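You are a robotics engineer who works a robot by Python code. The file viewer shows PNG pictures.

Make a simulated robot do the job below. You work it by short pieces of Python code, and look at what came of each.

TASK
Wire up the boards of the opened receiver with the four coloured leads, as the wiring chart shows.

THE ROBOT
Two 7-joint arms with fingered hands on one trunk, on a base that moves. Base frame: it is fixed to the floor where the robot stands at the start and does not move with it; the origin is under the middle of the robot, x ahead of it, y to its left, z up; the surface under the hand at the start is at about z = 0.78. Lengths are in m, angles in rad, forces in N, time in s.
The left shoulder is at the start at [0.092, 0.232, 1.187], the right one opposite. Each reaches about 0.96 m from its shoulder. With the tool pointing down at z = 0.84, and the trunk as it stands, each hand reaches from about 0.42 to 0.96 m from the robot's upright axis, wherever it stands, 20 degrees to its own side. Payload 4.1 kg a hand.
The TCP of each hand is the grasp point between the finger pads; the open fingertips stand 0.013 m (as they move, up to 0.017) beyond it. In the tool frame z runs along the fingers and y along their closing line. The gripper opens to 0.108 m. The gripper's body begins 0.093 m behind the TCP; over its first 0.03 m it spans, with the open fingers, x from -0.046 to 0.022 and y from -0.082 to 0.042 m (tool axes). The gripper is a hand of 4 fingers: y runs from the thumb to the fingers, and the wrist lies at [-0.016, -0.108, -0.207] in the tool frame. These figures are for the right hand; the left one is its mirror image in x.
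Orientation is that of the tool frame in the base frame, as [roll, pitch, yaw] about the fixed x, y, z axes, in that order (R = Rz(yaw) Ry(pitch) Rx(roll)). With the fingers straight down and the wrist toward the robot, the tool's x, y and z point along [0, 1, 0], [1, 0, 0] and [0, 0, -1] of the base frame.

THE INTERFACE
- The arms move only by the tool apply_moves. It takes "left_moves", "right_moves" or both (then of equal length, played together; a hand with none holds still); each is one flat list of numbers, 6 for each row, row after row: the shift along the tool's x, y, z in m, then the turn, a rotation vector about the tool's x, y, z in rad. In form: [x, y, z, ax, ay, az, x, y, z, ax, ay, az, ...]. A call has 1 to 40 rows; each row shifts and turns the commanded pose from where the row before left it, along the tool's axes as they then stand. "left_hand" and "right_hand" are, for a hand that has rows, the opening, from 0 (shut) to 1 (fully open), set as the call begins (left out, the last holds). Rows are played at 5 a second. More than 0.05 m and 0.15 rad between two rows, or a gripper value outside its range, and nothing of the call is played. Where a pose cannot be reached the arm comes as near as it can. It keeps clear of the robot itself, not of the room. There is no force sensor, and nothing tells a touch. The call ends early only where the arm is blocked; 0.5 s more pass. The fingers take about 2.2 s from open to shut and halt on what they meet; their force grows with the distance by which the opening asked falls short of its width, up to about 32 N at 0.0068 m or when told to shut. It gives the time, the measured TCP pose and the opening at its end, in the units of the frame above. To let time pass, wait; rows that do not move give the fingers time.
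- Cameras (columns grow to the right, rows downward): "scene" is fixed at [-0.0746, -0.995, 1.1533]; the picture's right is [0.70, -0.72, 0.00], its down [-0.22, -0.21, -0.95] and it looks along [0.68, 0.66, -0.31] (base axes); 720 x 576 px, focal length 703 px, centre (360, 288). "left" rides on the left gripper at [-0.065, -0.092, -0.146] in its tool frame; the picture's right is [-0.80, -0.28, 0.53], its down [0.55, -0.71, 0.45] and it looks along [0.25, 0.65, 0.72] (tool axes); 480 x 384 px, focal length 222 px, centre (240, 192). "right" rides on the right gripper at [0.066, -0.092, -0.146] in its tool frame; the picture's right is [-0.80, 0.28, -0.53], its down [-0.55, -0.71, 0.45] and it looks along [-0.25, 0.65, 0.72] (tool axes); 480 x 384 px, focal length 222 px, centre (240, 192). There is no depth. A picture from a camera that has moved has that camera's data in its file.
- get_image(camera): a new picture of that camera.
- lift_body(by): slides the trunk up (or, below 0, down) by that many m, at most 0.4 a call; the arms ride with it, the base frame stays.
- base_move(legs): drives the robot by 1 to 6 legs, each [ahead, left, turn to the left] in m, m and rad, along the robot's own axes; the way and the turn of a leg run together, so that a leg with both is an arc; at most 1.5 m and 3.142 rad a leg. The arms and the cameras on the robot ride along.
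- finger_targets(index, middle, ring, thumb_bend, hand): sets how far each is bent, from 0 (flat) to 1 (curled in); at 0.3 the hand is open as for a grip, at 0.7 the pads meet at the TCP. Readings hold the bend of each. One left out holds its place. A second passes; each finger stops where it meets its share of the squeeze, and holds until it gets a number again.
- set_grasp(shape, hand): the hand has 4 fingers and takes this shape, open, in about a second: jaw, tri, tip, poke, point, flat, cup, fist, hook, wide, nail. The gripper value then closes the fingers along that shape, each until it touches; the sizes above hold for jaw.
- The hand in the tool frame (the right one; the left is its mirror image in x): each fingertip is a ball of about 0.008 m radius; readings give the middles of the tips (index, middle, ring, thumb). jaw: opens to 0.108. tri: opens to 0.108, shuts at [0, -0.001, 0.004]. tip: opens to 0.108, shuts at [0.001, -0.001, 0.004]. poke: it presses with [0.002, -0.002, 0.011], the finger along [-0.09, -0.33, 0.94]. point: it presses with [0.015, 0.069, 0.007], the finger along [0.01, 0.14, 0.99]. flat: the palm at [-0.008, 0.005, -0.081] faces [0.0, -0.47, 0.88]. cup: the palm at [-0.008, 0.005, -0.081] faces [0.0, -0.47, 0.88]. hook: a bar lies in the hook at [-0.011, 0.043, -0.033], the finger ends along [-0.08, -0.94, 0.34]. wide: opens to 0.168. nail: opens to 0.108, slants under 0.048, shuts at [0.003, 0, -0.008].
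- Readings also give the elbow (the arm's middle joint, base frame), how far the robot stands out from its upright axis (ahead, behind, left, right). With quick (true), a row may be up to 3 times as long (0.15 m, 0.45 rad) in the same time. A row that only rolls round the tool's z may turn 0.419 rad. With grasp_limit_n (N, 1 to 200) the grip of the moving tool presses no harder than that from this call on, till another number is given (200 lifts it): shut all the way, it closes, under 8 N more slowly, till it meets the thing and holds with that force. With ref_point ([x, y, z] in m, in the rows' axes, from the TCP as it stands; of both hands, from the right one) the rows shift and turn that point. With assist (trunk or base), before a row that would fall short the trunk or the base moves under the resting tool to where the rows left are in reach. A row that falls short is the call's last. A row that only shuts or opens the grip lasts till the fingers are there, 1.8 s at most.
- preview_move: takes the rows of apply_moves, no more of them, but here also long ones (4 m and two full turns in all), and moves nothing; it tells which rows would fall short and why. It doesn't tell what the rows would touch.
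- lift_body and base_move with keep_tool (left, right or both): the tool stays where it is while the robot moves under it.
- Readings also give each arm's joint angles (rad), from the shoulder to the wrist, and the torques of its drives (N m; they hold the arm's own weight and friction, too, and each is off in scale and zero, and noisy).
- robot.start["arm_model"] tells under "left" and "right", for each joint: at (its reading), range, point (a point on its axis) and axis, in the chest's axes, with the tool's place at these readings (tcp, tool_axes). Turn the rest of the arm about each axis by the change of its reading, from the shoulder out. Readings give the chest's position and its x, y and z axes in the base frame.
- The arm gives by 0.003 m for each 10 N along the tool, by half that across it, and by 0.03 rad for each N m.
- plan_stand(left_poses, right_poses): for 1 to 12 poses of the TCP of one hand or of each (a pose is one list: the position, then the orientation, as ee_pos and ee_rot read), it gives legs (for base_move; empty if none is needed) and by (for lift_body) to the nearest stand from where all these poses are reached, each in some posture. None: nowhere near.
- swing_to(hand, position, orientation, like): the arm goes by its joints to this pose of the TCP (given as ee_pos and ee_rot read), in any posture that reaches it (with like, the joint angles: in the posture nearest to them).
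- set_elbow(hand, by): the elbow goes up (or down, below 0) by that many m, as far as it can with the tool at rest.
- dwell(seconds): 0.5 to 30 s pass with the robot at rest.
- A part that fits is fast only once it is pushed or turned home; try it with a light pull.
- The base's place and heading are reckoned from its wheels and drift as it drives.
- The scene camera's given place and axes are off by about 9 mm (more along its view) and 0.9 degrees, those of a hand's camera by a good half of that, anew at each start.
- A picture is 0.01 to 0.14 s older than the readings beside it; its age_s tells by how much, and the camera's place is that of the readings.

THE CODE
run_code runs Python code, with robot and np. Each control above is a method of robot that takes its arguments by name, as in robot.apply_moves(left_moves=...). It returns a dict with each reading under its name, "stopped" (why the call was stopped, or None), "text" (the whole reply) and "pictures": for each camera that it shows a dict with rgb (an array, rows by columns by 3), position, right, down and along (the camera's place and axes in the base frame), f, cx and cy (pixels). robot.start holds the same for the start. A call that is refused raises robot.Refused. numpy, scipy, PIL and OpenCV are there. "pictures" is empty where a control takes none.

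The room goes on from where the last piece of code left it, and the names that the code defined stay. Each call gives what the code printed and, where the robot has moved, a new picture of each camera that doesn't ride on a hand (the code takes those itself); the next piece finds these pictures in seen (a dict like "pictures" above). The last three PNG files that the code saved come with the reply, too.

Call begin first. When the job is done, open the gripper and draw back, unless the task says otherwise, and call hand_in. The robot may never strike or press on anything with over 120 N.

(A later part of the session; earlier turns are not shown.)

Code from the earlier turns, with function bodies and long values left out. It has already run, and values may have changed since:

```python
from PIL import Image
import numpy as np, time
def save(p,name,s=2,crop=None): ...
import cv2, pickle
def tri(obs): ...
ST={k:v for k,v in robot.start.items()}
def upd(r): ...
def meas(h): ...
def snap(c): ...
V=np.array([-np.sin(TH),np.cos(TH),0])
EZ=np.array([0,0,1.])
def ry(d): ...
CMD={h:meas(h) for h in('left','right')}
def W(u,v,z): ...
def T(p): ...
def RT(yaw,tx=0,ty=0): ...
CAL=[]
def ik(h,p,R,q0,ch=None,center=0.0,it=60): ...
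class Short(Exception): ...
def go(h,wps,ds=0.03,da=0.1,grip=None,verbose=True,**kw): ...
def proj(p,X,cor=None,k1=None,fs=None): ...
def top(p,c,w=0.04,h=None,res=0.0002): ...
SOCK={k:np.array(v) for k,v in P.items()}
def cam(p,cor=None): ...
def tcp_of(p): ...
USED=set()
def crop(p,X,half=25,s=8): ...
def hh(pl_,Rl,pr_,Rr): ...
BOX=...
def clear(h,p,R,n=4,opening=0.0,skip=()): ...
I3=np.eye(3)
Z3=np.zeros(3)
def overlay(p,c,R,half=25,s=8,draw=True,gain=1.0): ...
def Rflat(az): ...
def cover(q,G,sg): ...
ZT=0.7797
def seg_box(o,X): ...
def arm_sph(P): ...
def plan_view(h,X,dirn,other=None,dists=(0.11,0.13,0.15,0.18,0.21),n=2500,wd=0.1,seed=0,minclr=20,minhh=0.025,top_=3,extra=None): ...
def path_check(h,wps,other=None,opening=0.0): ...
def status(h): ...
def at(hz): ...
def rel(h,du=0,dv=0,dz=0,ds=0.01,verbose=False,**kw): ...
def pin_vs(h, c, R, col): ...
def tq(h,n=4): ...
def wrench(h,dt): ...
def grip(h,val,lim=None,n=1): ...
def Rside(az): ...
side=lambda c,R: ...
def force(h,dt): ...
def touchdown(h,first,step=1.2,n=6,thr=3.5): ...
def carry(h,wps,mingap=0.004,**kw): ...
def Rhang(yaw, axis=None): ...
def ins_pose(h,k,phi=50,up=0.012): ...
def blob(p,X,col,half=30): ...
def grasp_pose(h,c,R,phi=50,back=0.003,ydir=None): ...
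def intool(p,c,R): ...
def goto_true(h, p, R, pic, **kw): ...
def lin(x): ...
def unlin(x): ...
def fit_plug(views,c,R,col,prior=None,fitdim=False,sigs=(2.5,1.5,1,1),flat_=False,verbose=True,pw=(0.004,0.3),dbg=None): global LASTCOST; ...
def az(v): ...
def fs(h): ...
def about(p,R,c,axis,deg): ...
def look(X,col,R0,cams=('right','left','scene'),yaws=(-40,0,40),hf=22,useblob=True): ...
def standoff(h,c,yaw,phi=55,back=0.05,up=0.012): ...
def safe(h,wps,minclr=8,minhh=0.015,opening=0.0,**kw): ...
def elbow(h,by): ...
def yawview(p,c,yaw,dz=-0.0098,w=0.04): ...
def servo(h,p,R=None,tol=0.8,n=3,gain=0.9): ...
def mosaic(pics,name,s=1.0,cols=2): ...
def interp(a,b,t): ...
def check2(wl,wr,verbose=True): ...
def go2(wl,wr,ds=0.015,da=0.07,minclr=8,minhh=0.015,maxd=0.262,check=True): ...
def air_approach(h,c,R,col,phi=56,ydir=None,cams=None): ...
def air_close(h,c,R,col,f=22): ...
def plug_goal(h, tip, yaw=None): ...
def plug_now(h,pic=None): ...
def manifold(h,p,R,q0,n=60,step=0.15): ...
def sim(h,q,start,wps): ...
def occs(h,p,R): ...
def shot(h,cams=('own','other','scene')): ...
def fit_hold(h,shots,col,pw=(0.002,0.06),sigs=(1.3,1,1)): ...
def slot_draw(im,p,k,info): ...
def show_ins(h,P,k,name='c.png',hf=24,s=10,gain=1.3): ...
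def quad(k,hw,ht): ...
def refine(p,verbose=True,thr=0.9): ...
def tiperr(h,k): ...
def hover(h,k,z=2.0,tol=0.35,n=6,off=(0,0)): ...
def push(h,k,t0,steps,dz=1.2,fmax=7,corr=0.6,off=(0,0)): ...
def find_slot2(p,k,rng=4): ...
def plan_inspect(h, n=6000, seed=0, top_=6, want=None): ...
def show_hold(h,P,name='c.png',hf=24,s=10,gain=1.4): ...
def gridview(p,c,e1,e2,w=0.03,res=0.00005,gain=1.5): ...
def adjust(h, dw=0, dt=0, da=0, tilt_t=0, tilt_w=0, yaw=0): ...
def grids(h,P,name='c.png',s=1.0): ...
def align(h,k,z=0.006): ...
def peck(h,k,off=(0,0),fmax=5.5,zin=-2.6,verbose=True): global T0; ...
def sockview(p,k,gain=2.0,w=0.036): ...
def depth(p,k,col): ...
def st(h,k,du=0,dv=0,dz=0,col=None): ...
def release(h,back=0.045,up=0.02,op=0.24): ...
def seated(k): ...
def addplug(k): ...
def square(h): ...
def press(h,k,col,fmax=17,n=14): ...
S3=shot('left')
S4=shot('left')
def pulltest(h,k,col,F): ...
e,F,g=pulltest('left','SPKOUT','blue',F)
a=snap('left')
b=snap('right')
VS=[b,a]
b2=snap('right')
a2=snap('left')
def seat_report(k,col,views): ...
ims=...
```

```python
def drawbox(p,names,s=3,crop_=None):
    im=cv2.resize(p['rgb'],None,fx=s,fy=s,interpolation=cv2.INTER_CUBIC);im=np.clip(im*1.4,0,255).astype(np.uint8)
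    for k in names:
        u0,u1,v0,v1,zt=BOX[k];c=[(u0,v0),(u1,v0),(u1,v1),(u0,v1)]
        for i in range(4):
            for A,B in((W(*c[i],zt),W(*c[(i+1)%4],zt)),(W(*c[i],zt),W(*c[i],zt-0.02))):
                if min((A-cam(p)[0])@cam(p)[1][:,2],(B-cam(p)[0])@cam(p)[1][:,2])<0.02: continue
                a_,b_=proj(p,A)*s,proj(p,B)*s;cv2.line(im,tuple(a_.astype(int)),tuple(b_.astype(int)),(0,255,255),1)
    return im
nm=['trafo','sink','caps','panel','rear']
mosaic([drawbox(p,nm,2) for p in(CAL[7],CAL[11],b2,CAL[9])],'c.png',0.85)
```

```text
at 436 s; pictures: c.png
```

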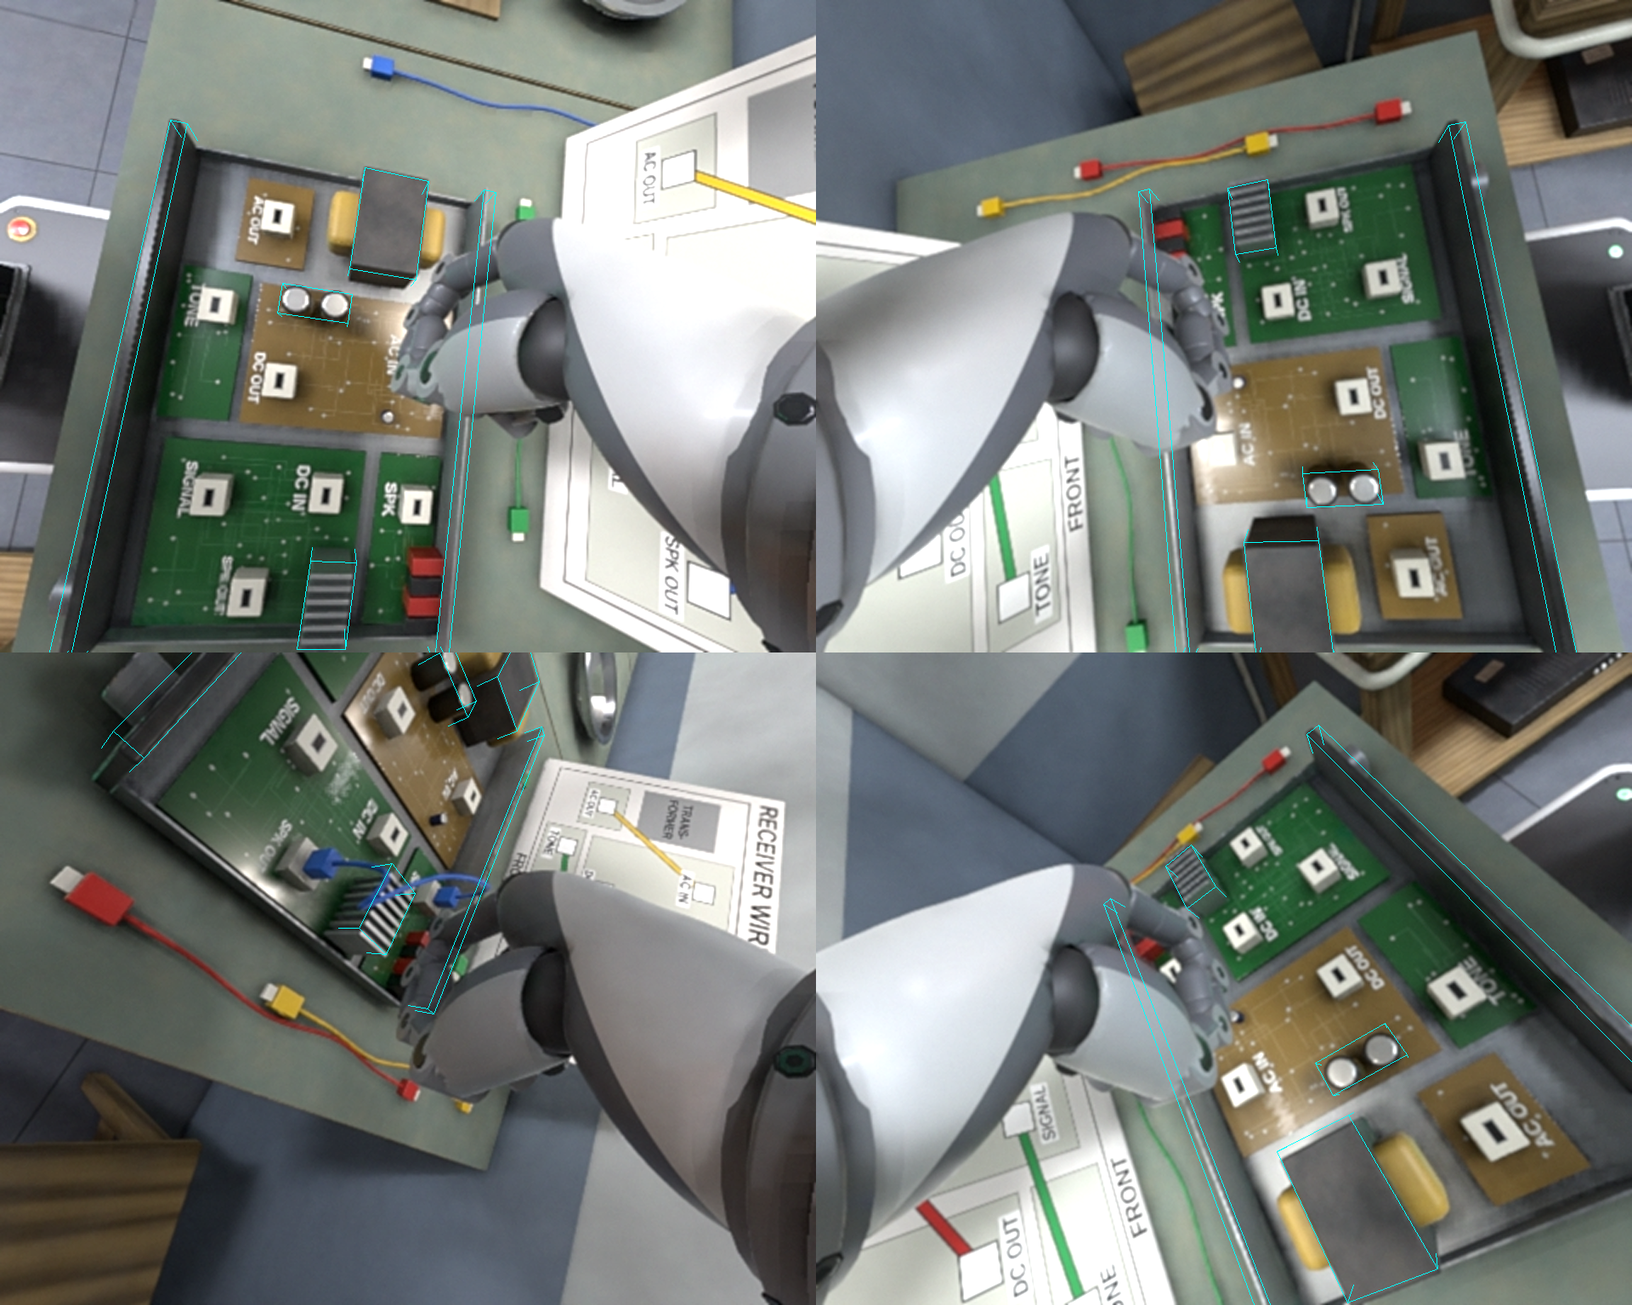

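```python
for k in('ACIN','ACOUT','DCIN','DCOUT','TONE','SIG'):
    for h in('left','right'):
        for phi in(56,-22):
            p,R=ins_pose(h,k,phi,0.0135)
            q,e,m,P=ik(h,p,R,[1,0.7,-1.6,1.4,-0.8,0.5 if phi<0 else -0.4,1.5],center=0.05)
            print(k,h,phi,clear(h,p,R,2,-0.006,skip=('s'+k,'floor')),'| open',clear(h,p,R,1,0.008,skip=('s'+k,'floor')),'m %.2f'%m if e<1e-3 else 'no ik')
```

```text
ACIN left 56 [(2.4, 'trafo', 'thP'), (4.1, 'trafo', 'thMCP')] | open [(-0.8, 'trafo', 'thP')] m 0.95
ACIN left -22 [(9.5, 'rear', 'rPIP'), (11.7, 'rear', 'mPIP')] | open [(9.5, 'rear', 'rPIP')] m 0.29
ACIN right 56 [(-0.6, 'trafo', 'ixP'), (2.0, 'trafo', 'ixPIP')] | open [(-1.5, 'trafo', 'ixPIP')] m 0.90
ACIN right -22 [(9.3, 'rear', 'rPIP'), (11.0, 'rear', 'thIP')] | open [(9.3, 'rear', 'rPIP')] m 0.18
ACOUT left 56 [(8.9, 'panel', 'ixP'), (20.5, 'panel', 'thMCP')] | open [(8.9, 'panel', 'ixP')] m 0.72
ACOUT left -22 [(2.2, 'trafo', 'rPIP'), (5.5, 'wind', 'rPIP')] | open [(2.2, 'trafo', 'rPIP')] m 1.00
ACOUT right 56 [(8.4, 'panel', 'ixP'), (20.5, 'panel', 'ixPIP')] | open [(8.4, 'panel', 'ixP')] m 0.72
ACOUT right -22 [(2.8, 'trafo', 'rPIP'), (5.5, 'wind', 'rPIP')] | open [(2.8, 'trafo', 'rPIP')] m 0.68
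DCIN left 56 [(4.1, 'sink', 'ixDIP'), (9.8, 'pSPKOUT', 'ixP')] | open [(-0.2, 'sink', 'ixDIP')] m 0.74
DCIN left -22 [(4.3, 'sink', 'ixDIP'), (11.8, 'pSPK', 'rPIP')] | open [(-0.1, 'sink', 'ixDIP')] m 0.57
DCIN right 56 [(1.1, 'sink', 'thIP'), (11.3, 'sink', 'thT')] | open [(-0.8, 'sink', 'thIP')] m 0.86
DCIN right -22 [(0.9, 'sink', 'thIP'), (11.3, 'sink', 'thT')] | open [(-1.1, 'sink', 'thIP')] m 0.85
DCOUT left 56 [(9.7, 'caps', 'thIP'), (21.3, 'panel', 'ixMCP')] | open [(5.3, 'caps', 'thIP')] m 0.81
DCOUT left -22 [(10.3, 'caps', 'thIP'), (22.6, 'caps', 'thP')] | open [(6.1, 'caps', 'thIP')] m 0.85
DCOUT right 56 [(14.8, 'caps', 'ixDIP'), (17.5, 'sTONE', 'ixPIP')] | open [(9.5, 'caps', 'ixDIP')] m 0.78
DCOUT right -22 [(15.6, 'caps', 'ixDIP'), (18.5, 'caps', 'mPIP')] | open [(10.5, 'caps', 'ixDIP')] m 0.92
TONE left 56 [(-5.2, 'panel', 'ixPIP'), (4.6, 'panel', 'thIP')] | open [(-5.2, 'panel', 'ixPIP')] m 0.68
TONE left -22 [(18.5, 'caps', 'rDIP'), (22.3, 'caps', 'rPIP')] | open [(18.5, 'caps', 'rDIP')] m 0.94
TONE right 56 [(-5.3, 'panel', 'ixPIP'), (5.3, 'panel', 'thIP')] | open [(-5.3, 'panel', 'ixPIP')] m 0.74
TONE right -22 [(13.2, 'caps', 'rPIP'), (18.5, 'caps', 'rDIP')] | open [(13.2, 'caps', 'rPIP')] m 0.89
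SIG left 56 [(6.9, 'panel', 'ixP'), (9.8, 'panel', 'ixPIP')] | open [(6.9, 'panel', 'ixP')] m 0.73
SIG left -22 [(14.4, 'pSPKOUT', 'mPIP'), (20.7, 'pSPKOUT', 'rPIP')] | open [(14.4, 'pSPKOUT', 'mPIP')] m 0.72
SIG right 56 [(6.9, 'panel', 'ixP'), (8.8, 'panel', 'ixPIP')] | open [(6.9, 'panel', 'ixP')] m 0.70
SIG right -22 [(16.3, 'pSPKOUT', 'thP'), (20.6, 'pSPKOUT', 'thIP')] | open [(14.4, 'pSPKOUT', 'thP')] m 1.00
at 436 s; pictures: none, as the robot has not moved
```

```python
cA,RA=fit_plug([(p,I3,Z3) for p in (b2,snap('scene'),CAL[2],CAL[0])],W(.4818,-.4546,.7844),Rflat(178.7),'red',flat_=True,sigs=(1,1));print(T(cA),az(RA[:,2]))
cY,RY=fit_plug([(p,I3,Z3) for p in (b2,b,CAL[2],CAL[1])],W(.59,-.45,.7844),Rflat(180),'yellow',flat_=True);print(T(cY),az(RY[:,2]))
safe('left',[(W(.60,-.14,.96),RT(-90,10,25))],ds=0.02)
RG=RT(az(RA[:,2])-90,0,0)
safe('right',[(W(.54,-.48,.93),RT(88,5,-5)),(cA+0.09*EZ,RG)],ds=0.02)
upd(robot.set_grasp(shape='nail',hand='right'));grip('right',0.25,None,5)
go('right',[(cA+0.04*EZ-0.002*V,RG)],ds=0.015)
p=snap('right');refine(p);s_=snap('scene');save(p,'r.png',2)
mosaic([crop(s_,cA+0.03*EZ,70,5)[0],top(b2,W(.55,-.43,.785),0.14,0.2,0.0003)[0]],'c.png')
```

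```text
px [1258, 858, 966, 376] cost/px 0.213
[ 0.4816 -0.4545  0.784 ] 178.9159386811998
px [563, 2172, 572, 371] cost/px 0.412
[ 0.5935 -0.4504  0.7832] -178.82500264385908
left clear (73.2, 'trafo', 'thT') hands (0.094, 'ixMCP', 'ixMCP') joint margin 0.40 [ 1.6  0.8 -2.2  2.   0.2 -0.4  0.7]
left uvz [ 0.5989 -0.1442  0.962 ] err [-1.1 -4.2  2. ] deg [ 0.07 -0.05  0.02] gap 0.023 q [ 1.59  0.83 -2.18  2.05  0.24 -0.43  0.73]
right clear (48.7, 'panel', 'ixT') hands (0.169, 'ixMCP', 'palm') joint margin 0.50 [ 0.5  1.1 -1.   1.7 -1.4  0.8  1.9]
right uvz [ 0.4802 -0.4546  0.8757] err [-1.5 -0.1  1.7] deg [0.44 0.05 0.25] gap 0.0 q [ 0.46  1.15 -0.96  1.73 -1.36  0.85  1.89]
right gap 0.0256 tips [0.0003, 0.0212, -0.007] [-0.0007, -0.0222, -0.0085]
right uvz [ 0.4801 -0.4562  0.8263] err [-1.5  0.3  2.3] deg [0.44 0.05 0.25] gap 0.0254 q [ 0.42  1.07 -0.98  1.62 -1.36  0.82  1.79]
right [('TONE', 0.99)] d [0.09 0.3  0.95] [ 0.02 -0.   -0.  ] rms 0.01
at 445 s; pictures: scene, r.png, c.png
```

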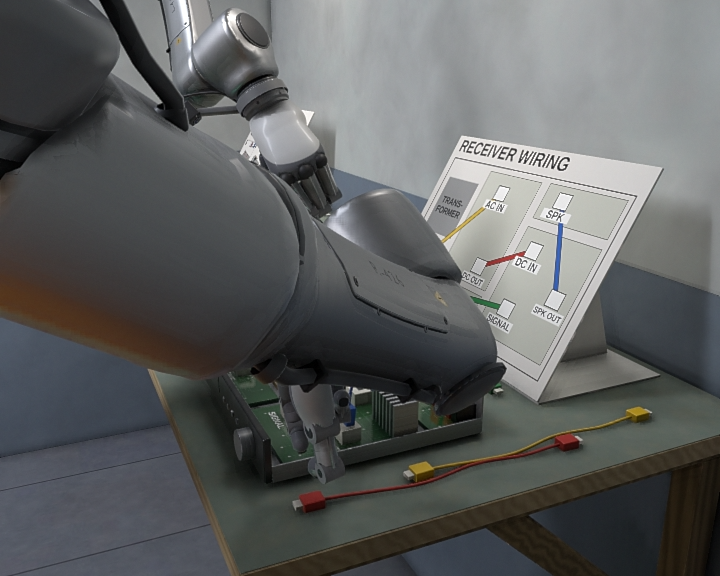

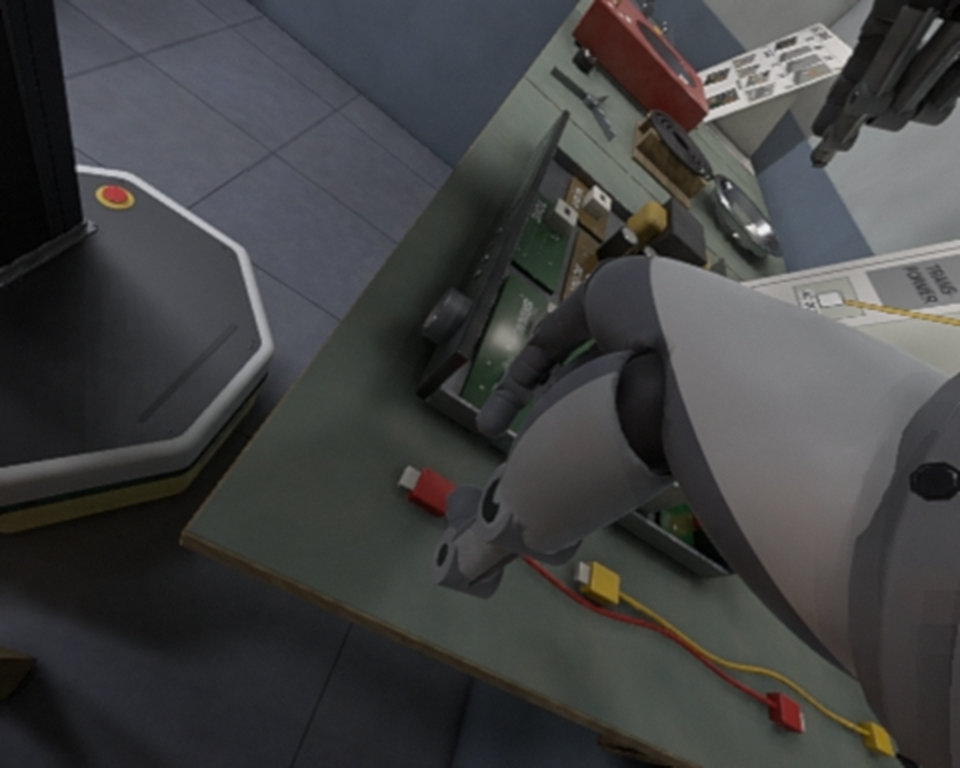

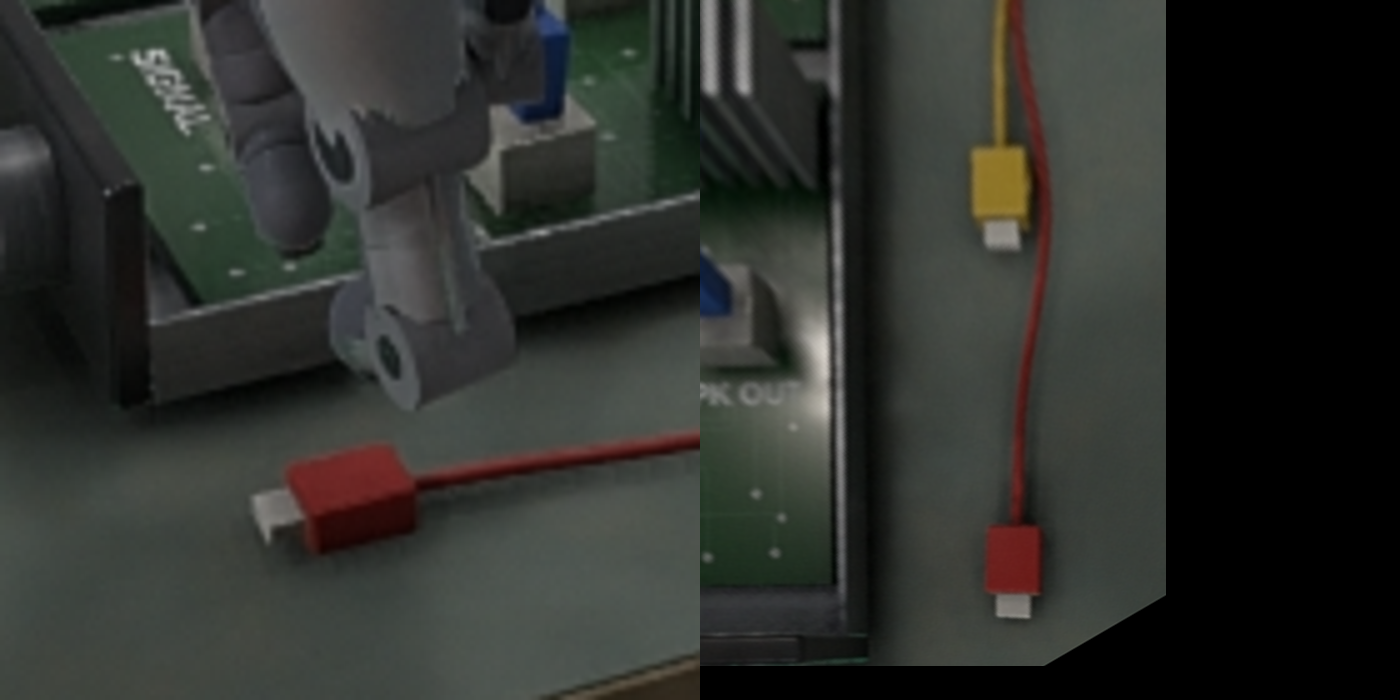

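```python
PINN={'left':np.array([-.0015,0,0]),'right':np.array([.0015,0,0])}
def nail_down(h,c,R,col,dv=0.0):
    Rt=CMD[h][1];tgt=c-Rt@PINN[h]+dv*V;tgt[2]=ZT+0.019
    go(h,[(tgt,None)],ds=0.008,verbose=False)
    for i in range(2):
        a=snap(h);refine(a,False);c2,R2=fit_plug([(a,I3,Z3)],c,R,col,flat_=2,sigs=(2,1,1),verbose=False,pw=(0.003,0.05))
        p,Rt_=tcp_of(a);e=T(c2+dv*V-p-Rt_@PINN[h])*1000;print('  plug-pinch',e.round(1),'plug est moved',(T(c2-c)*1000).round(1))
        if i==0: rel(h,e[0],e[1],-8,ds=0.005)
    t0=tq(h,2);rel(h,e[0]*0.8,e[1]*0.8,-3)
    for i in range(10):
        rel(h,0,0,-1.2);F=force(h,np.array(ST[h+'_joint torques'])-t0);print('  z %.4f'%meas(h)[0][2],'F',F.round(1))
        if F[2]>3.5: break
    return a
a0=nail_down('right',cA,RA,'red',-0.001)
a1=snap('right');refine(a1,False);s1=snap('scene')
mosaic([overlay(a0,cA,RA,40,6),overlay(a1,cA,RA,40,6),overlay(s1,cA,RA,40,6,False)],'c.png',1,3)
```

```text
plug-pinch [  1.5   0.8 -15.8] plug est moved [-0.3 -0.6  0.4]
  plug-pinch [ 0.6 -0.3 -8.2] plug est moved [-0.4 -0.5  0.4]
  z 0.7894 F [-0.3 -0.1  0.2]
  z 0.7881 F [-0.5 -0.2  0.9]
  z 0.7858 F [-0.5 -0.3  0.6]
  z 0.7862 F [-0.4 -0.5  0.2]
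  z 0.7827 F [ 0.4 -0.9  0.1]
  z 0.7822 F [-0.6 -1.4  0.5]
  z 0.7818 F [ 1.3 -3.8  1.2]
  z 0.7825 F [ 0.1 -4.1  5. ]
at 453 s; pictures: scene, c.png
```

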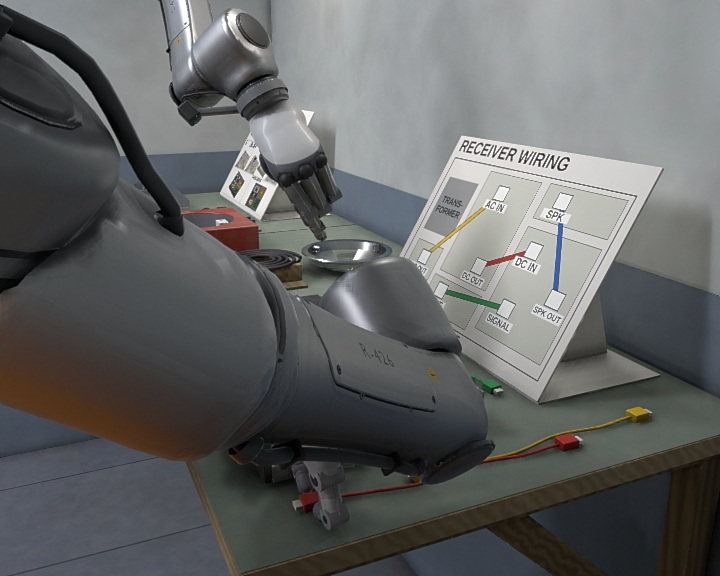

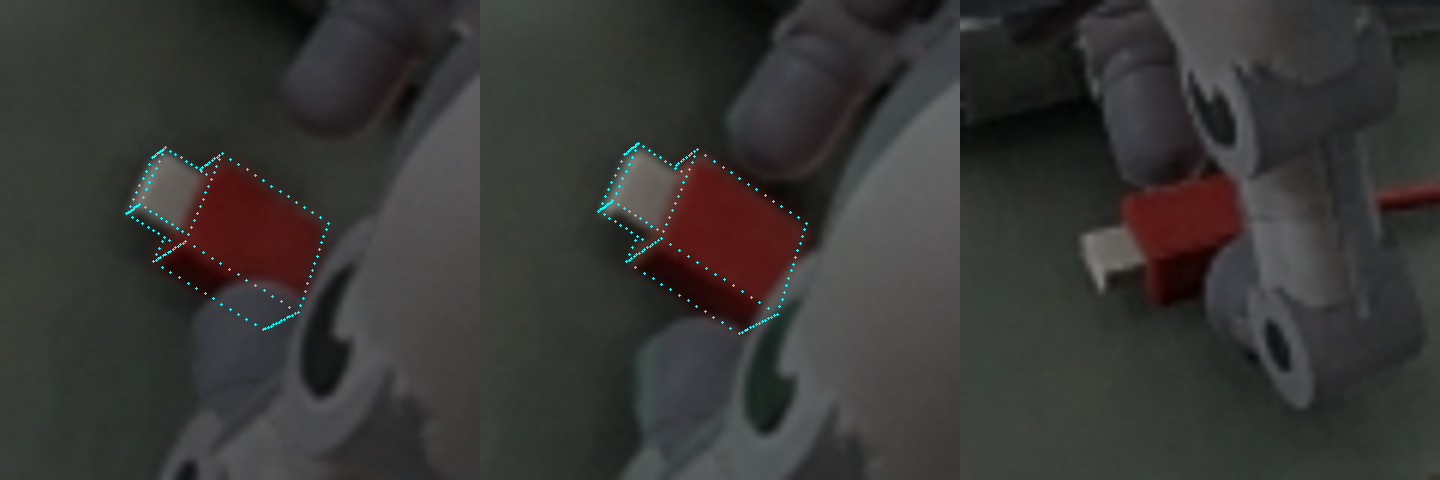

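```python
grip('right',0.0,5,8);a1=snap('right');refine(a1,False);s1=snap('scene')
rel('right',0,0,20,ds=0.006);fs('right')
a2=snap('right');refine(a2,False);s2=snap('scene')
mosaic([overlay(a1,cA,RA,40,6,gain=1.5),overlay(s1,cA,RA,40,6,False,1.5),overlay(a2,cA+.018*EZ,RA,40,6,gain=1.5),overlay(s2,cA+.018*EZ,RA,40,6,False,1.5)],'c.png',1.2,2)
```

```text
right gap 0.0122 tips [0.0034, 0.0149, -0.0084] [0.0006, -0.0133, -0.0093]
nail [0.72, 0.99, 1.0, 0.29] gap 0.0115 [[0.0034, 0.0149, -0.0084], [-0.0083, -0.0032, -0.0606], [-0.0269, -0.0064, -0.0685], [0.0006, -0.0133, -0.0093]]
at 457 s; pictures: scene, c.png
```

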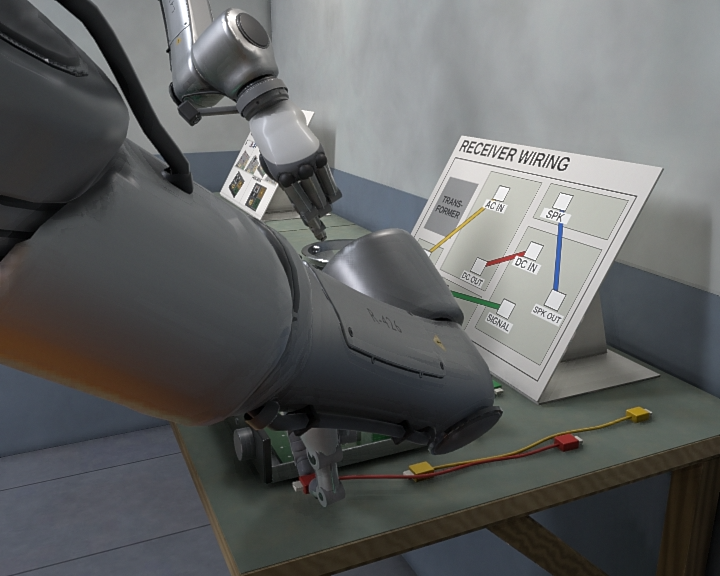

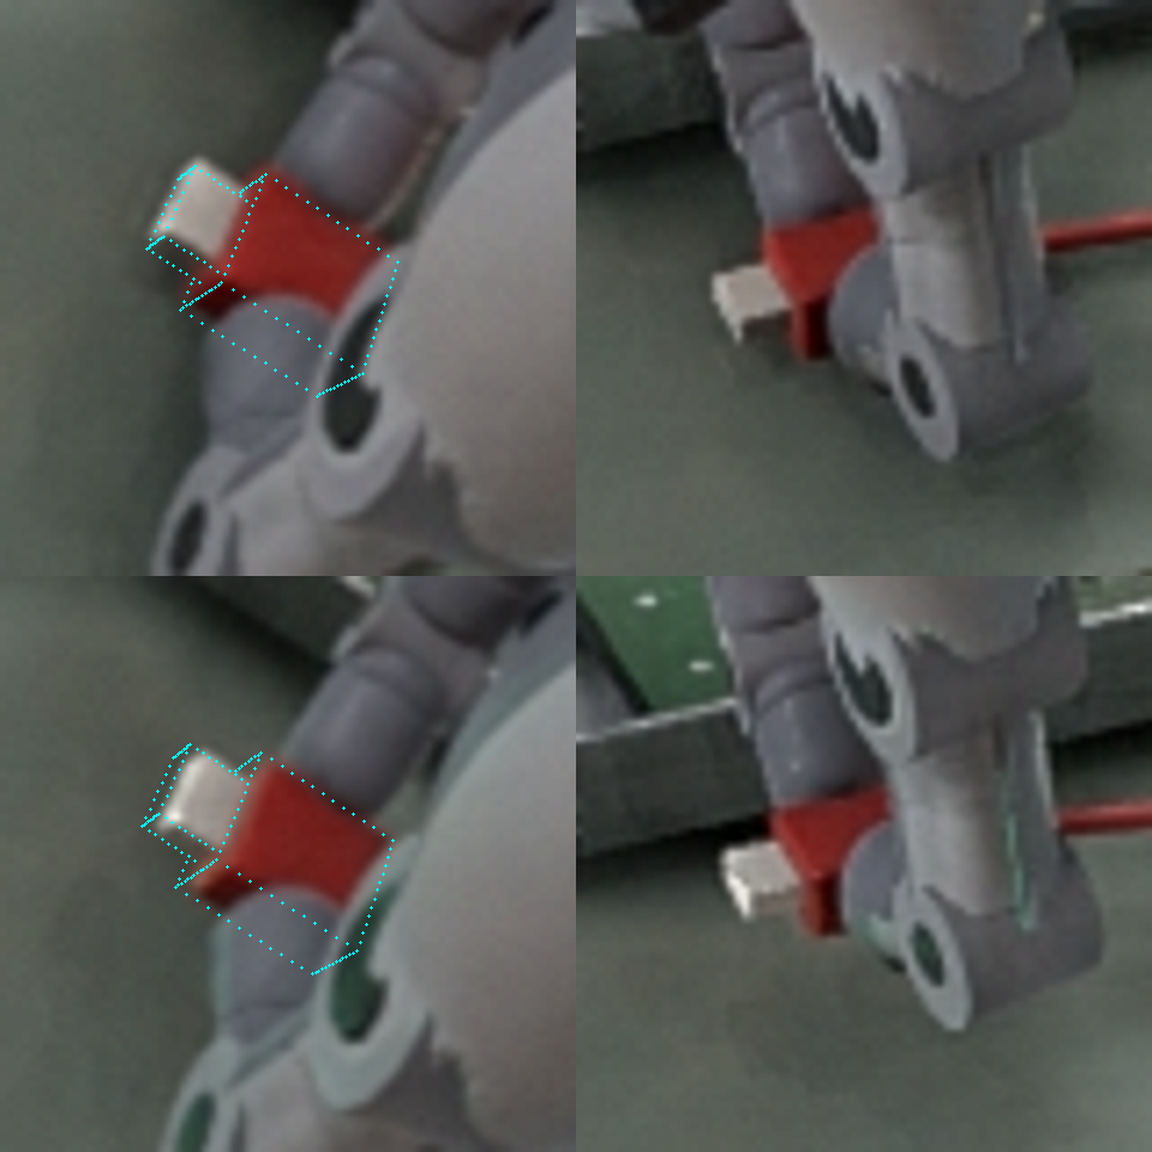

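```python
def own_crop(h,p,hf=32,s=6):
    t,R=tcp_of(p);return np.clip(crop(p,t,hf,s)[0]*1.3,0,255).astype(np.uint8)
ims=[own_crop('right',a2)]
grip('right',0.0,12,4);ims.append(own_crop('right',snap('right')))
for w in[(W(.49,-.452,.85),RG),(W(.53,-.445,.93),RG@ry(5))]:
    go('right',[w],ds=0.008,da=0.04);upd(robot.dwell(seconds=2));ims.append(own_crop('right',snap('right')))
mosaic(ims,'c.png',1,4)
```

```text
right gap 0.0108 tips [0.0034, 0.0149, -0.0084] [0.0006, -0.0135, -0.0091]
right uvz [ 0.4893 -0.4543  0.8514] err [-0.7 -2.3  1.4] deg [0.32 0.05 0.13] gap 0.0113 q [ 0.46  1.1  -0.98  1.66 -1.36  0.84  1.84]
right uvz [ 0.5284 -0.4471  0.9307] err [-1.6 -2.1  0.7] deg [ 0.15 -0.02  0.06] gap 0.0109 q [ 0.64  1.11 -0.96  1.63 -1.26  1.03  1.96]
at 467 s; pictures: scene, c.png
```

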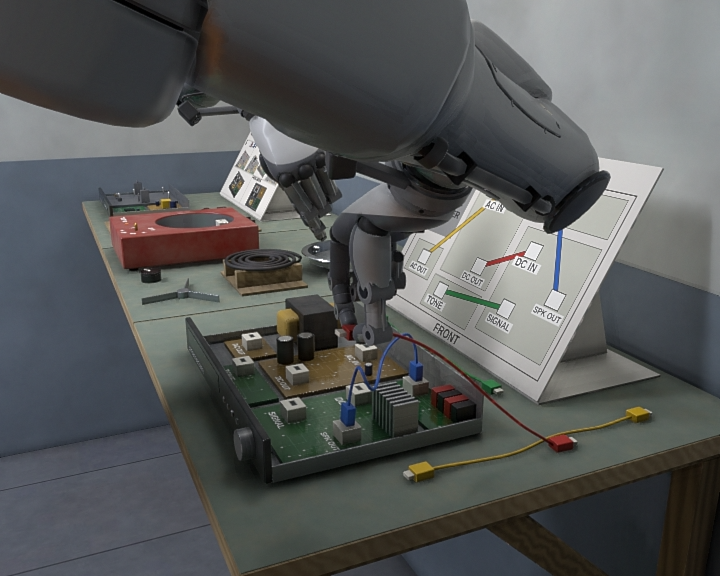

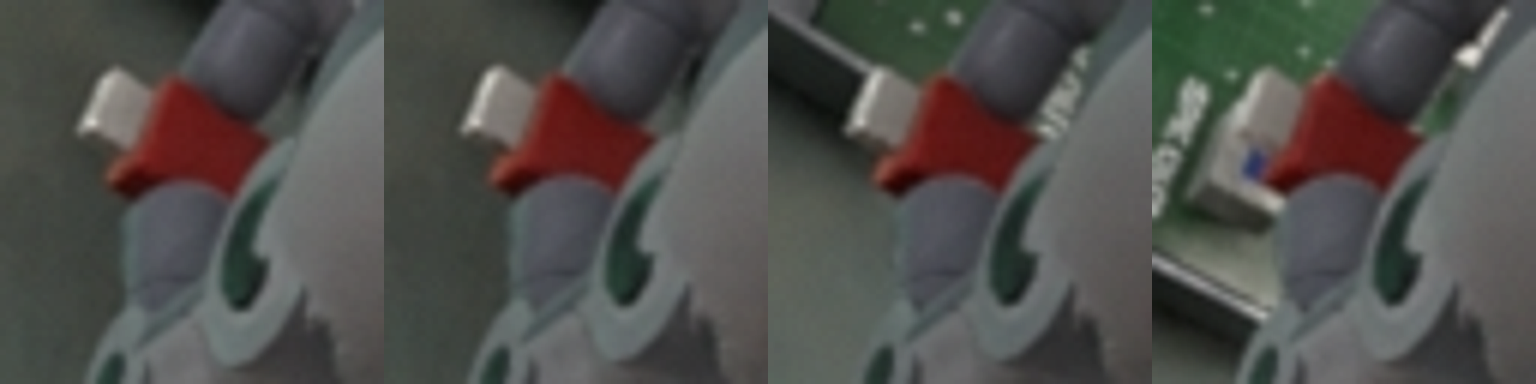

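```python
ims=[]
for w in[(W(.60,-.44,1.02),RT(90,0,12)),(W(.63,-.43,1.10),RT(90,0,18)),(W(.62,-.42,1.19),RT(90,0,20))]:
    safe('right',[w],ds=0.01,da=0.04);ims.append(own_crop('right',snap('right')))
    if ST['right_finger_gap']<0.004: raise Short()
safe('left',[(W(.60,-.12,.95),RT(-90,0,55))],ds=0.02,grip=0.36)
for w in[(W(.60,-.25,1.19),RT(90,0,20)),(W(.595,-.23,1.145),RT(90,0,20))]:
    safe('right',[w],ds=0.01,da=0.04);ims.append(own_crop('right',snap('right')))
upd(robot.dwell(seconds=2))
a=snap('left');b=snap('right');s_=snap('scene');refine(a,False);refine(b,False)
mosaic(ims,'d.png',0.7,5);mosaic([a,b],'c.png',1.6)
```

```text
right clear (99.1, 'pSPKOUT', 'ixT') hands (0.17, 'ixMCP', 'ixMCP') joint margin 0.69 [ 0.9  1.  -1.   1.4 -1.1  1.3  2. ]
right uvz [ 0.6001 -0.4434  1.0198] err [ 0.1 -3.4 -0.2] deg [ 0.26 -0.03  0.02] gap 0.0107 q [ 0.88  1.03 -0.97  1.39 -1.13  1.31  2.  ]
right clear (187.8, 'pSPKOUT', 'ixT') hands (0.172, 'rMCP', 'ixPIP') joint margin 0.49 [ 1.1  1.  -1.   1.2 -1.   1.5  2.1]
right uvz [ 0.6314 -0.4326  1.0993] err [ 1.4 -2.6 -0.7] deg [ 0.2   0.51 -0.04] gap 0.011 q [ 1.06  0.97 -0.99  1.22 -1.04  1.52  2.07]
right clear (258.0, 'chart', 'rP') hands (0.186, 'rMCP', 'ixPIP') joint margin 0.40 [ 1.2  1.  -1.   1.3 -1.   1.6  2.2]
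right uvz [ 0.6221 -0.4228  1.1911] err [ 2.1 -2.8  1.1] deg [ 0.35 -0.    0.01] gap 0.0101 q [ 1.18  1.01 -0.96  1.27 -0.96  1.6   2.21]
left clear (95.2, 'trafo', 'thT') hands (0.231, 'rMCP', 'ixDIP') joint margin 0.43 [ 1.   1.  -1.8  2.  -0.7 -0.6  0.8]
left uvz [ 0.6012 -0.1234  0.9505] err [ 1.2 -3.4  0.5] deg [0.02 0.11 0.31] gap 0.0329 q [ 1.02  0.97 -1.82  2.01 -0.64 -0.65  0.78]
right clear (305.4, 'chart', 'rPIP') hands (0.154, 'rMCP', 'ixT') joint margin 0.42 [ 1.3  0.8 -1.   1.3 -1.   1.4  2.5]
right uvz [ 0.6008 -0.253   1.1921] err [ 0.8 -3.   2.1] deg [ 0.35 -0.    0.01] gap 0.01 q [ 1.29  0.77 -1.03  1.35 -1.03  1.41  2.48]
right clear (299.4, 'trafo', 'ixT') hands (0.107, 'rMCP', 'ixT') joint margin 0.52 [ 1.2  0.7 -1.1  1.3 -1.1  1.3  2.5]
right uvz [ 0.5948 -0.2348  1.1469] err [-0.2 -4.8  1.9] deg [0.3  0.17 0.14] gap 0.0109 q [ 1.24  0.73 -1.06  1.37 -1.07  1.34  2.48]
at 489 s; pictures: scene, d.png, c.png
```

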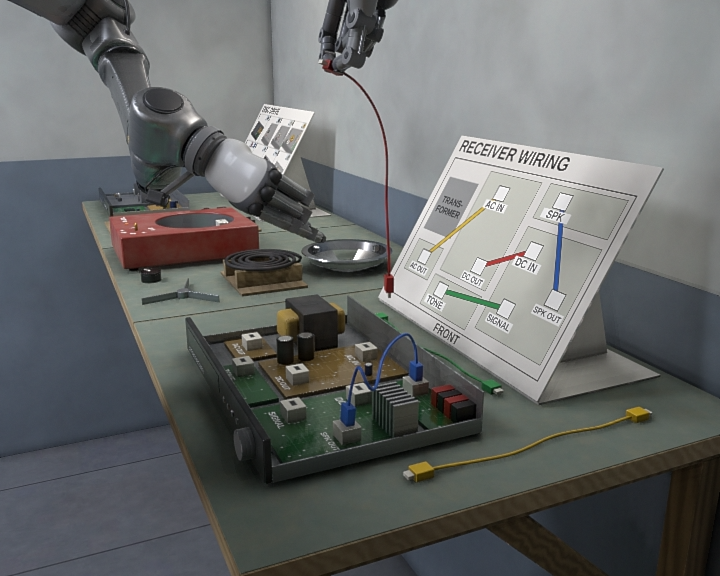

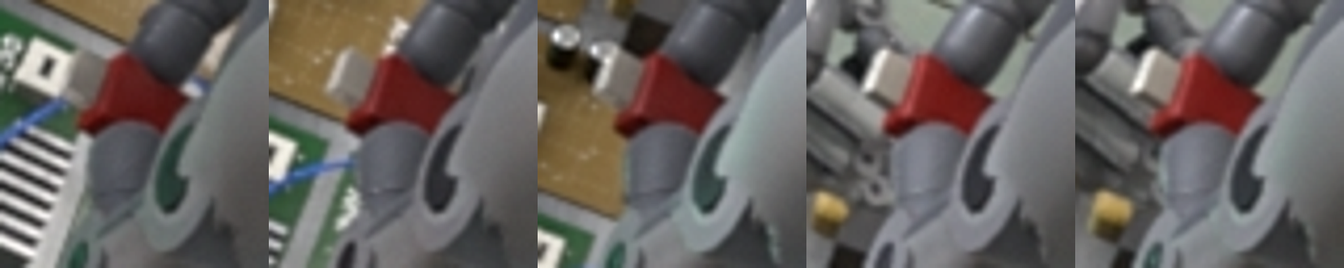

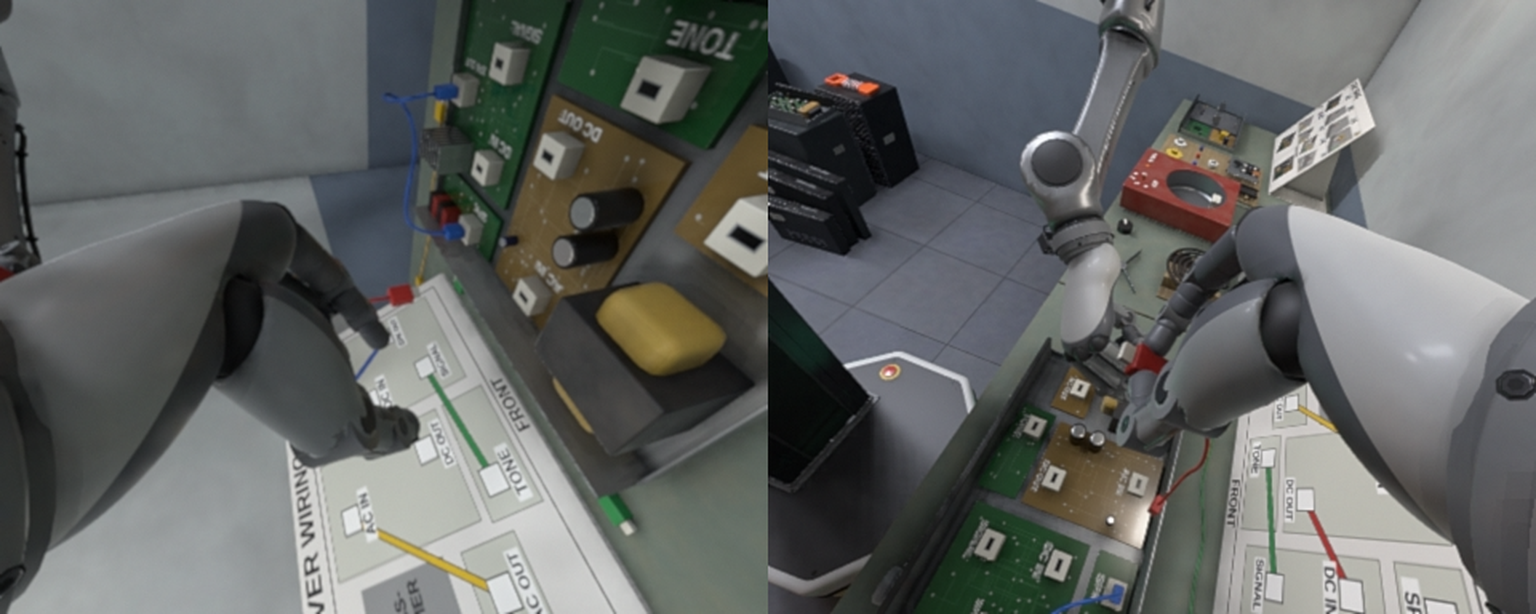

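```python
X,r=tri([(a,401/1.6,295/1.6),(s_,388.5,284),(b,(1157-768)/1.6,506/1.6)]);print(T(X),r)
cP,RP,P=look(X,'red',Rhang(90),cams=('left','right','scene'),yaws=(-30,0,30),useblob=False)
pg,Rg=grasp_pose('left',cP,RP,57);print(T(Rg.T));print(ik('left',pg,Rg,ST['left_joint angles'])[:3],clear('left',pg,Rg,3,0.02),hh(pg,Rg,*CMD['right']))
```

```text
[ 0.663  -0.2323  0.9011] [array([0. , 0.5]), array([ 0.5, -0.2]), array([-0.7,  0. ])]
   [ 0.6629 -0.2328  0.9015] yaw 73.7 [ 0.033 -0.02  -0.999] cost 0.620
   [ 0.663  -0.2326  0.9016] yaw 73.6 [ 0.024  0.019 -1.   ] cost 0.606
   [ 0.6636 -0.2331  0.9013] yaw 61.0 [ 0.012 -0.047 -0.999] cost 0.700
[[ 0.5021 -0.1698  0.848 ]
 [-0.2824 -0.959  -0.0248]
 [ 0.8174 -0.227  -0.5294]]
(array([ 0.9445,  0.6815, -1.5924,  1.5467, -0.8766, -0.1861,  0.8238]), np.float64(1.3098933015701672e-06), np.float64(0.9665352435367651)) [(68.0, 'rear', 'thT'), (69.7, 'pSPK', 'ixT'), (70.7, 'rear', 'ixT')] (np.float64(0.112), 19, 5)
at 489 s; pictures: c.png
```

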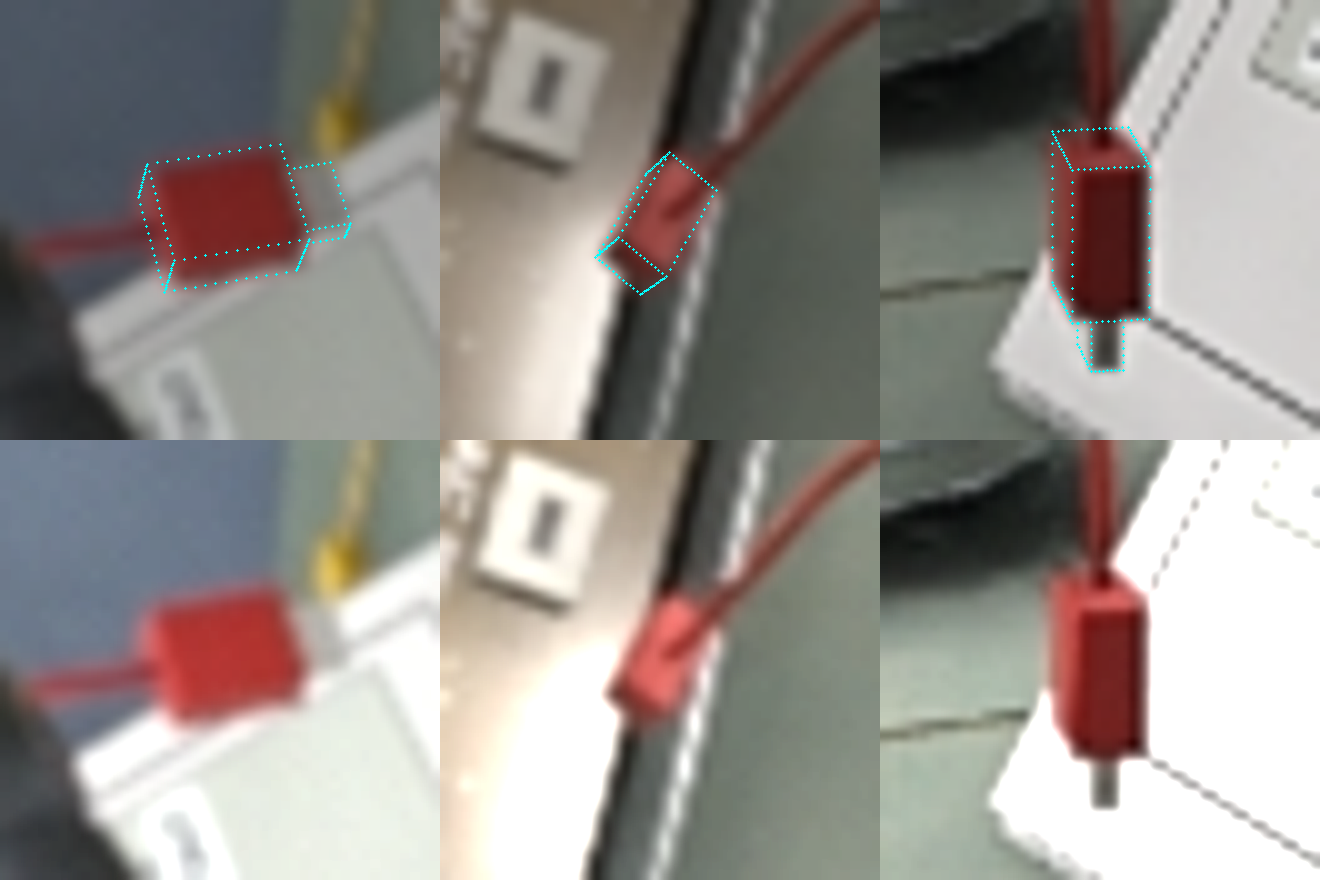

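```python
cP,RP=air_approach('left',cP,RP,'red',56)
```

```text
left clear (68.2, 'trafo', 'thT') hands (0.112, 'rMCP', 'ixT') joint margin 0.54 [ 1.   0.7 -1.7  1.7 -0.8 -0.3  0.8]
left uvz [ 0.6242 -0.2225  0.9067] err [ 1.5 -1.6  0.3] deg [0.09 0.08 0.13] gap 0.0332 q [ 0.98  0.74 -1.71  1.69 -0.84 -0.31  0.82]
  to go [ 4.7  0.2 -1.3]
  to go [-0.6  0.3  0. ]
px [964, 218] cost/px 0.410
plug moved [ 1.  -0.8 -1.3] yaw 73.6 -> 75.2
left gap 0.0217 tips [-0.0001, 0.0203, 0.0049] [0.0017, -0.0215, 0.003]
  to go [ 0.5 -0.7 -1.4]
  to go [-0.1  0.  -0.1]
plug in tool [-3.7  0.   4.6] want [-3.5 -0.   4.7]
at 499 s; pictures: scene, c.png
```

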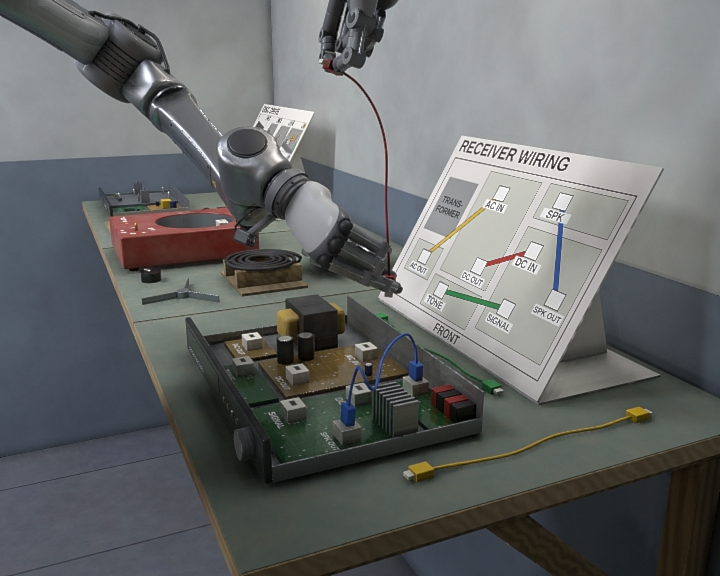

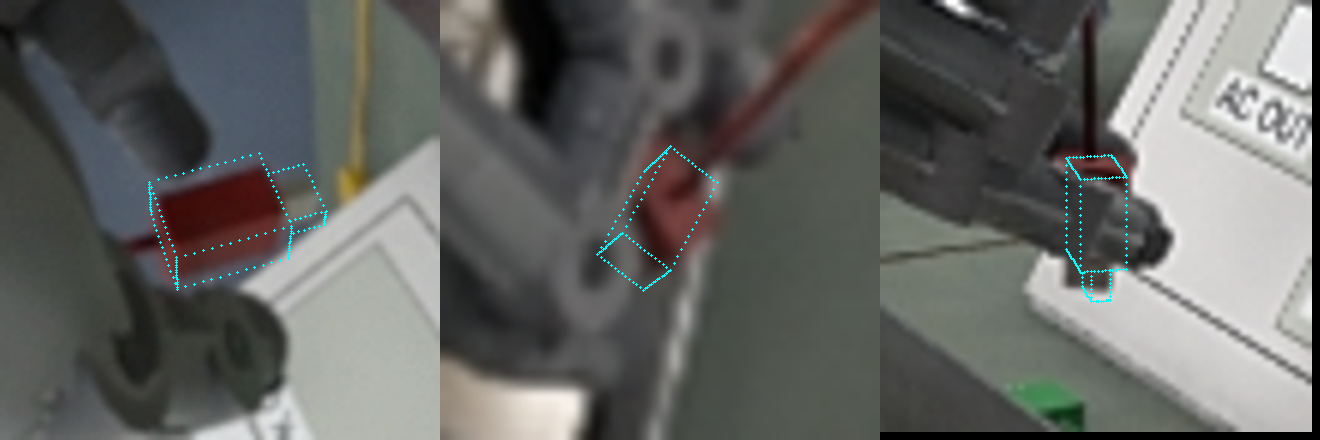

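```python
def back_off(h,d=0.045):
    p,R=CMD[h];hz=R[:,2].copy();hz[2]=0;hz/=np.linalg.norm(hz)
    grip(h,0.38,None,4);go(h,[(p-d*hz,R)],ds=0.008);upd(robot.dwell(seconds=1.5))
back_off('left')
cP,RP,P=look(cP,'red',Rhang(130),cams=('left','right','scene'),yaws=(-30,0,30),useblob=True)
for phi in(56,60,64):
    print(phi,clear('left',*ins_pose('left','DCIN',phi,0.0135),4,-0.006,skip=('sDCIN','floor')),clear('right',*ins_pose('right','DCOUT',phi,0.0135),2,-0.006,skip=('sDCOUT','floor')))
print(ST['right_finger_gap']);Image.fromarray(own_crop('right',P[1])).save('d.png')
```

```text
left gap 0.0369 tips [0.0001, 0.0284, 0.005] [0.0015, -0.0287, 0.0029]
left uvz [ 0.6205 -0.2204  0.9059] err [ 1.9 -0.9  1.3] deg [-0.05 -0.24 -0.15] gap 0.0369 q [ 0.96  0.74 -1.7   1.69 -0.87 -0.3   0.83]
blob [ 0.6627 -0.2304  0.8975] [array([-2.7,  4. ]), array([-1.3,  0.3]), array([-0.1,  2.5])]
   [ 0.6632 -0.231   0.9007] yaw 140.0 [ 0.009  0.028 -1.   ] cost 0.590
   [ 0.6629 -0.2312  0.9009] yaw 135.9 [ 0.009  0.021 -1.   ] cost 0.613
   [ 0.6631 -0.2301  0.9003] yaw 124.2 [ 0.03   0.058 -0.998] cost 0.689
56 [(4.1, 'sink', 'ixDIP'), (9.8, 'pSPKOUT', 'ixP'), (10.6, 'pSPKOUT', 'ixPIP'), (14.1, 'panel', 'cam')] [(14.8, 'caps', 'ixDIP'), (17.5, 'sTONE', 'ixPIP')]
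60 [(4.4, 'sink', 'ixDIP'), (8.8, 'pSPKOUT', 'ixP'), (9.3, 'panel', 'cam'), (10.4, 'pSPKOUT', 'ixPIP')] [(14.9, 'caps', 'ixDIP'), (15.0, 'sTONE', 'ixPIP')]
64 [(4.5, 'sink', 'ixDIP'), (8.1, 'panel', 'cam'), (8.6, 'pSPKOUT', 'ixP'), (10.2, 'pSPKOUT', 'ixPIP')] [(9.0, 'panel', 'ixMCP'), (12.4, 'sTONE', 'ixPIP')]
0.0102
at 508 s; pictures: scene, c.png, d.png
```

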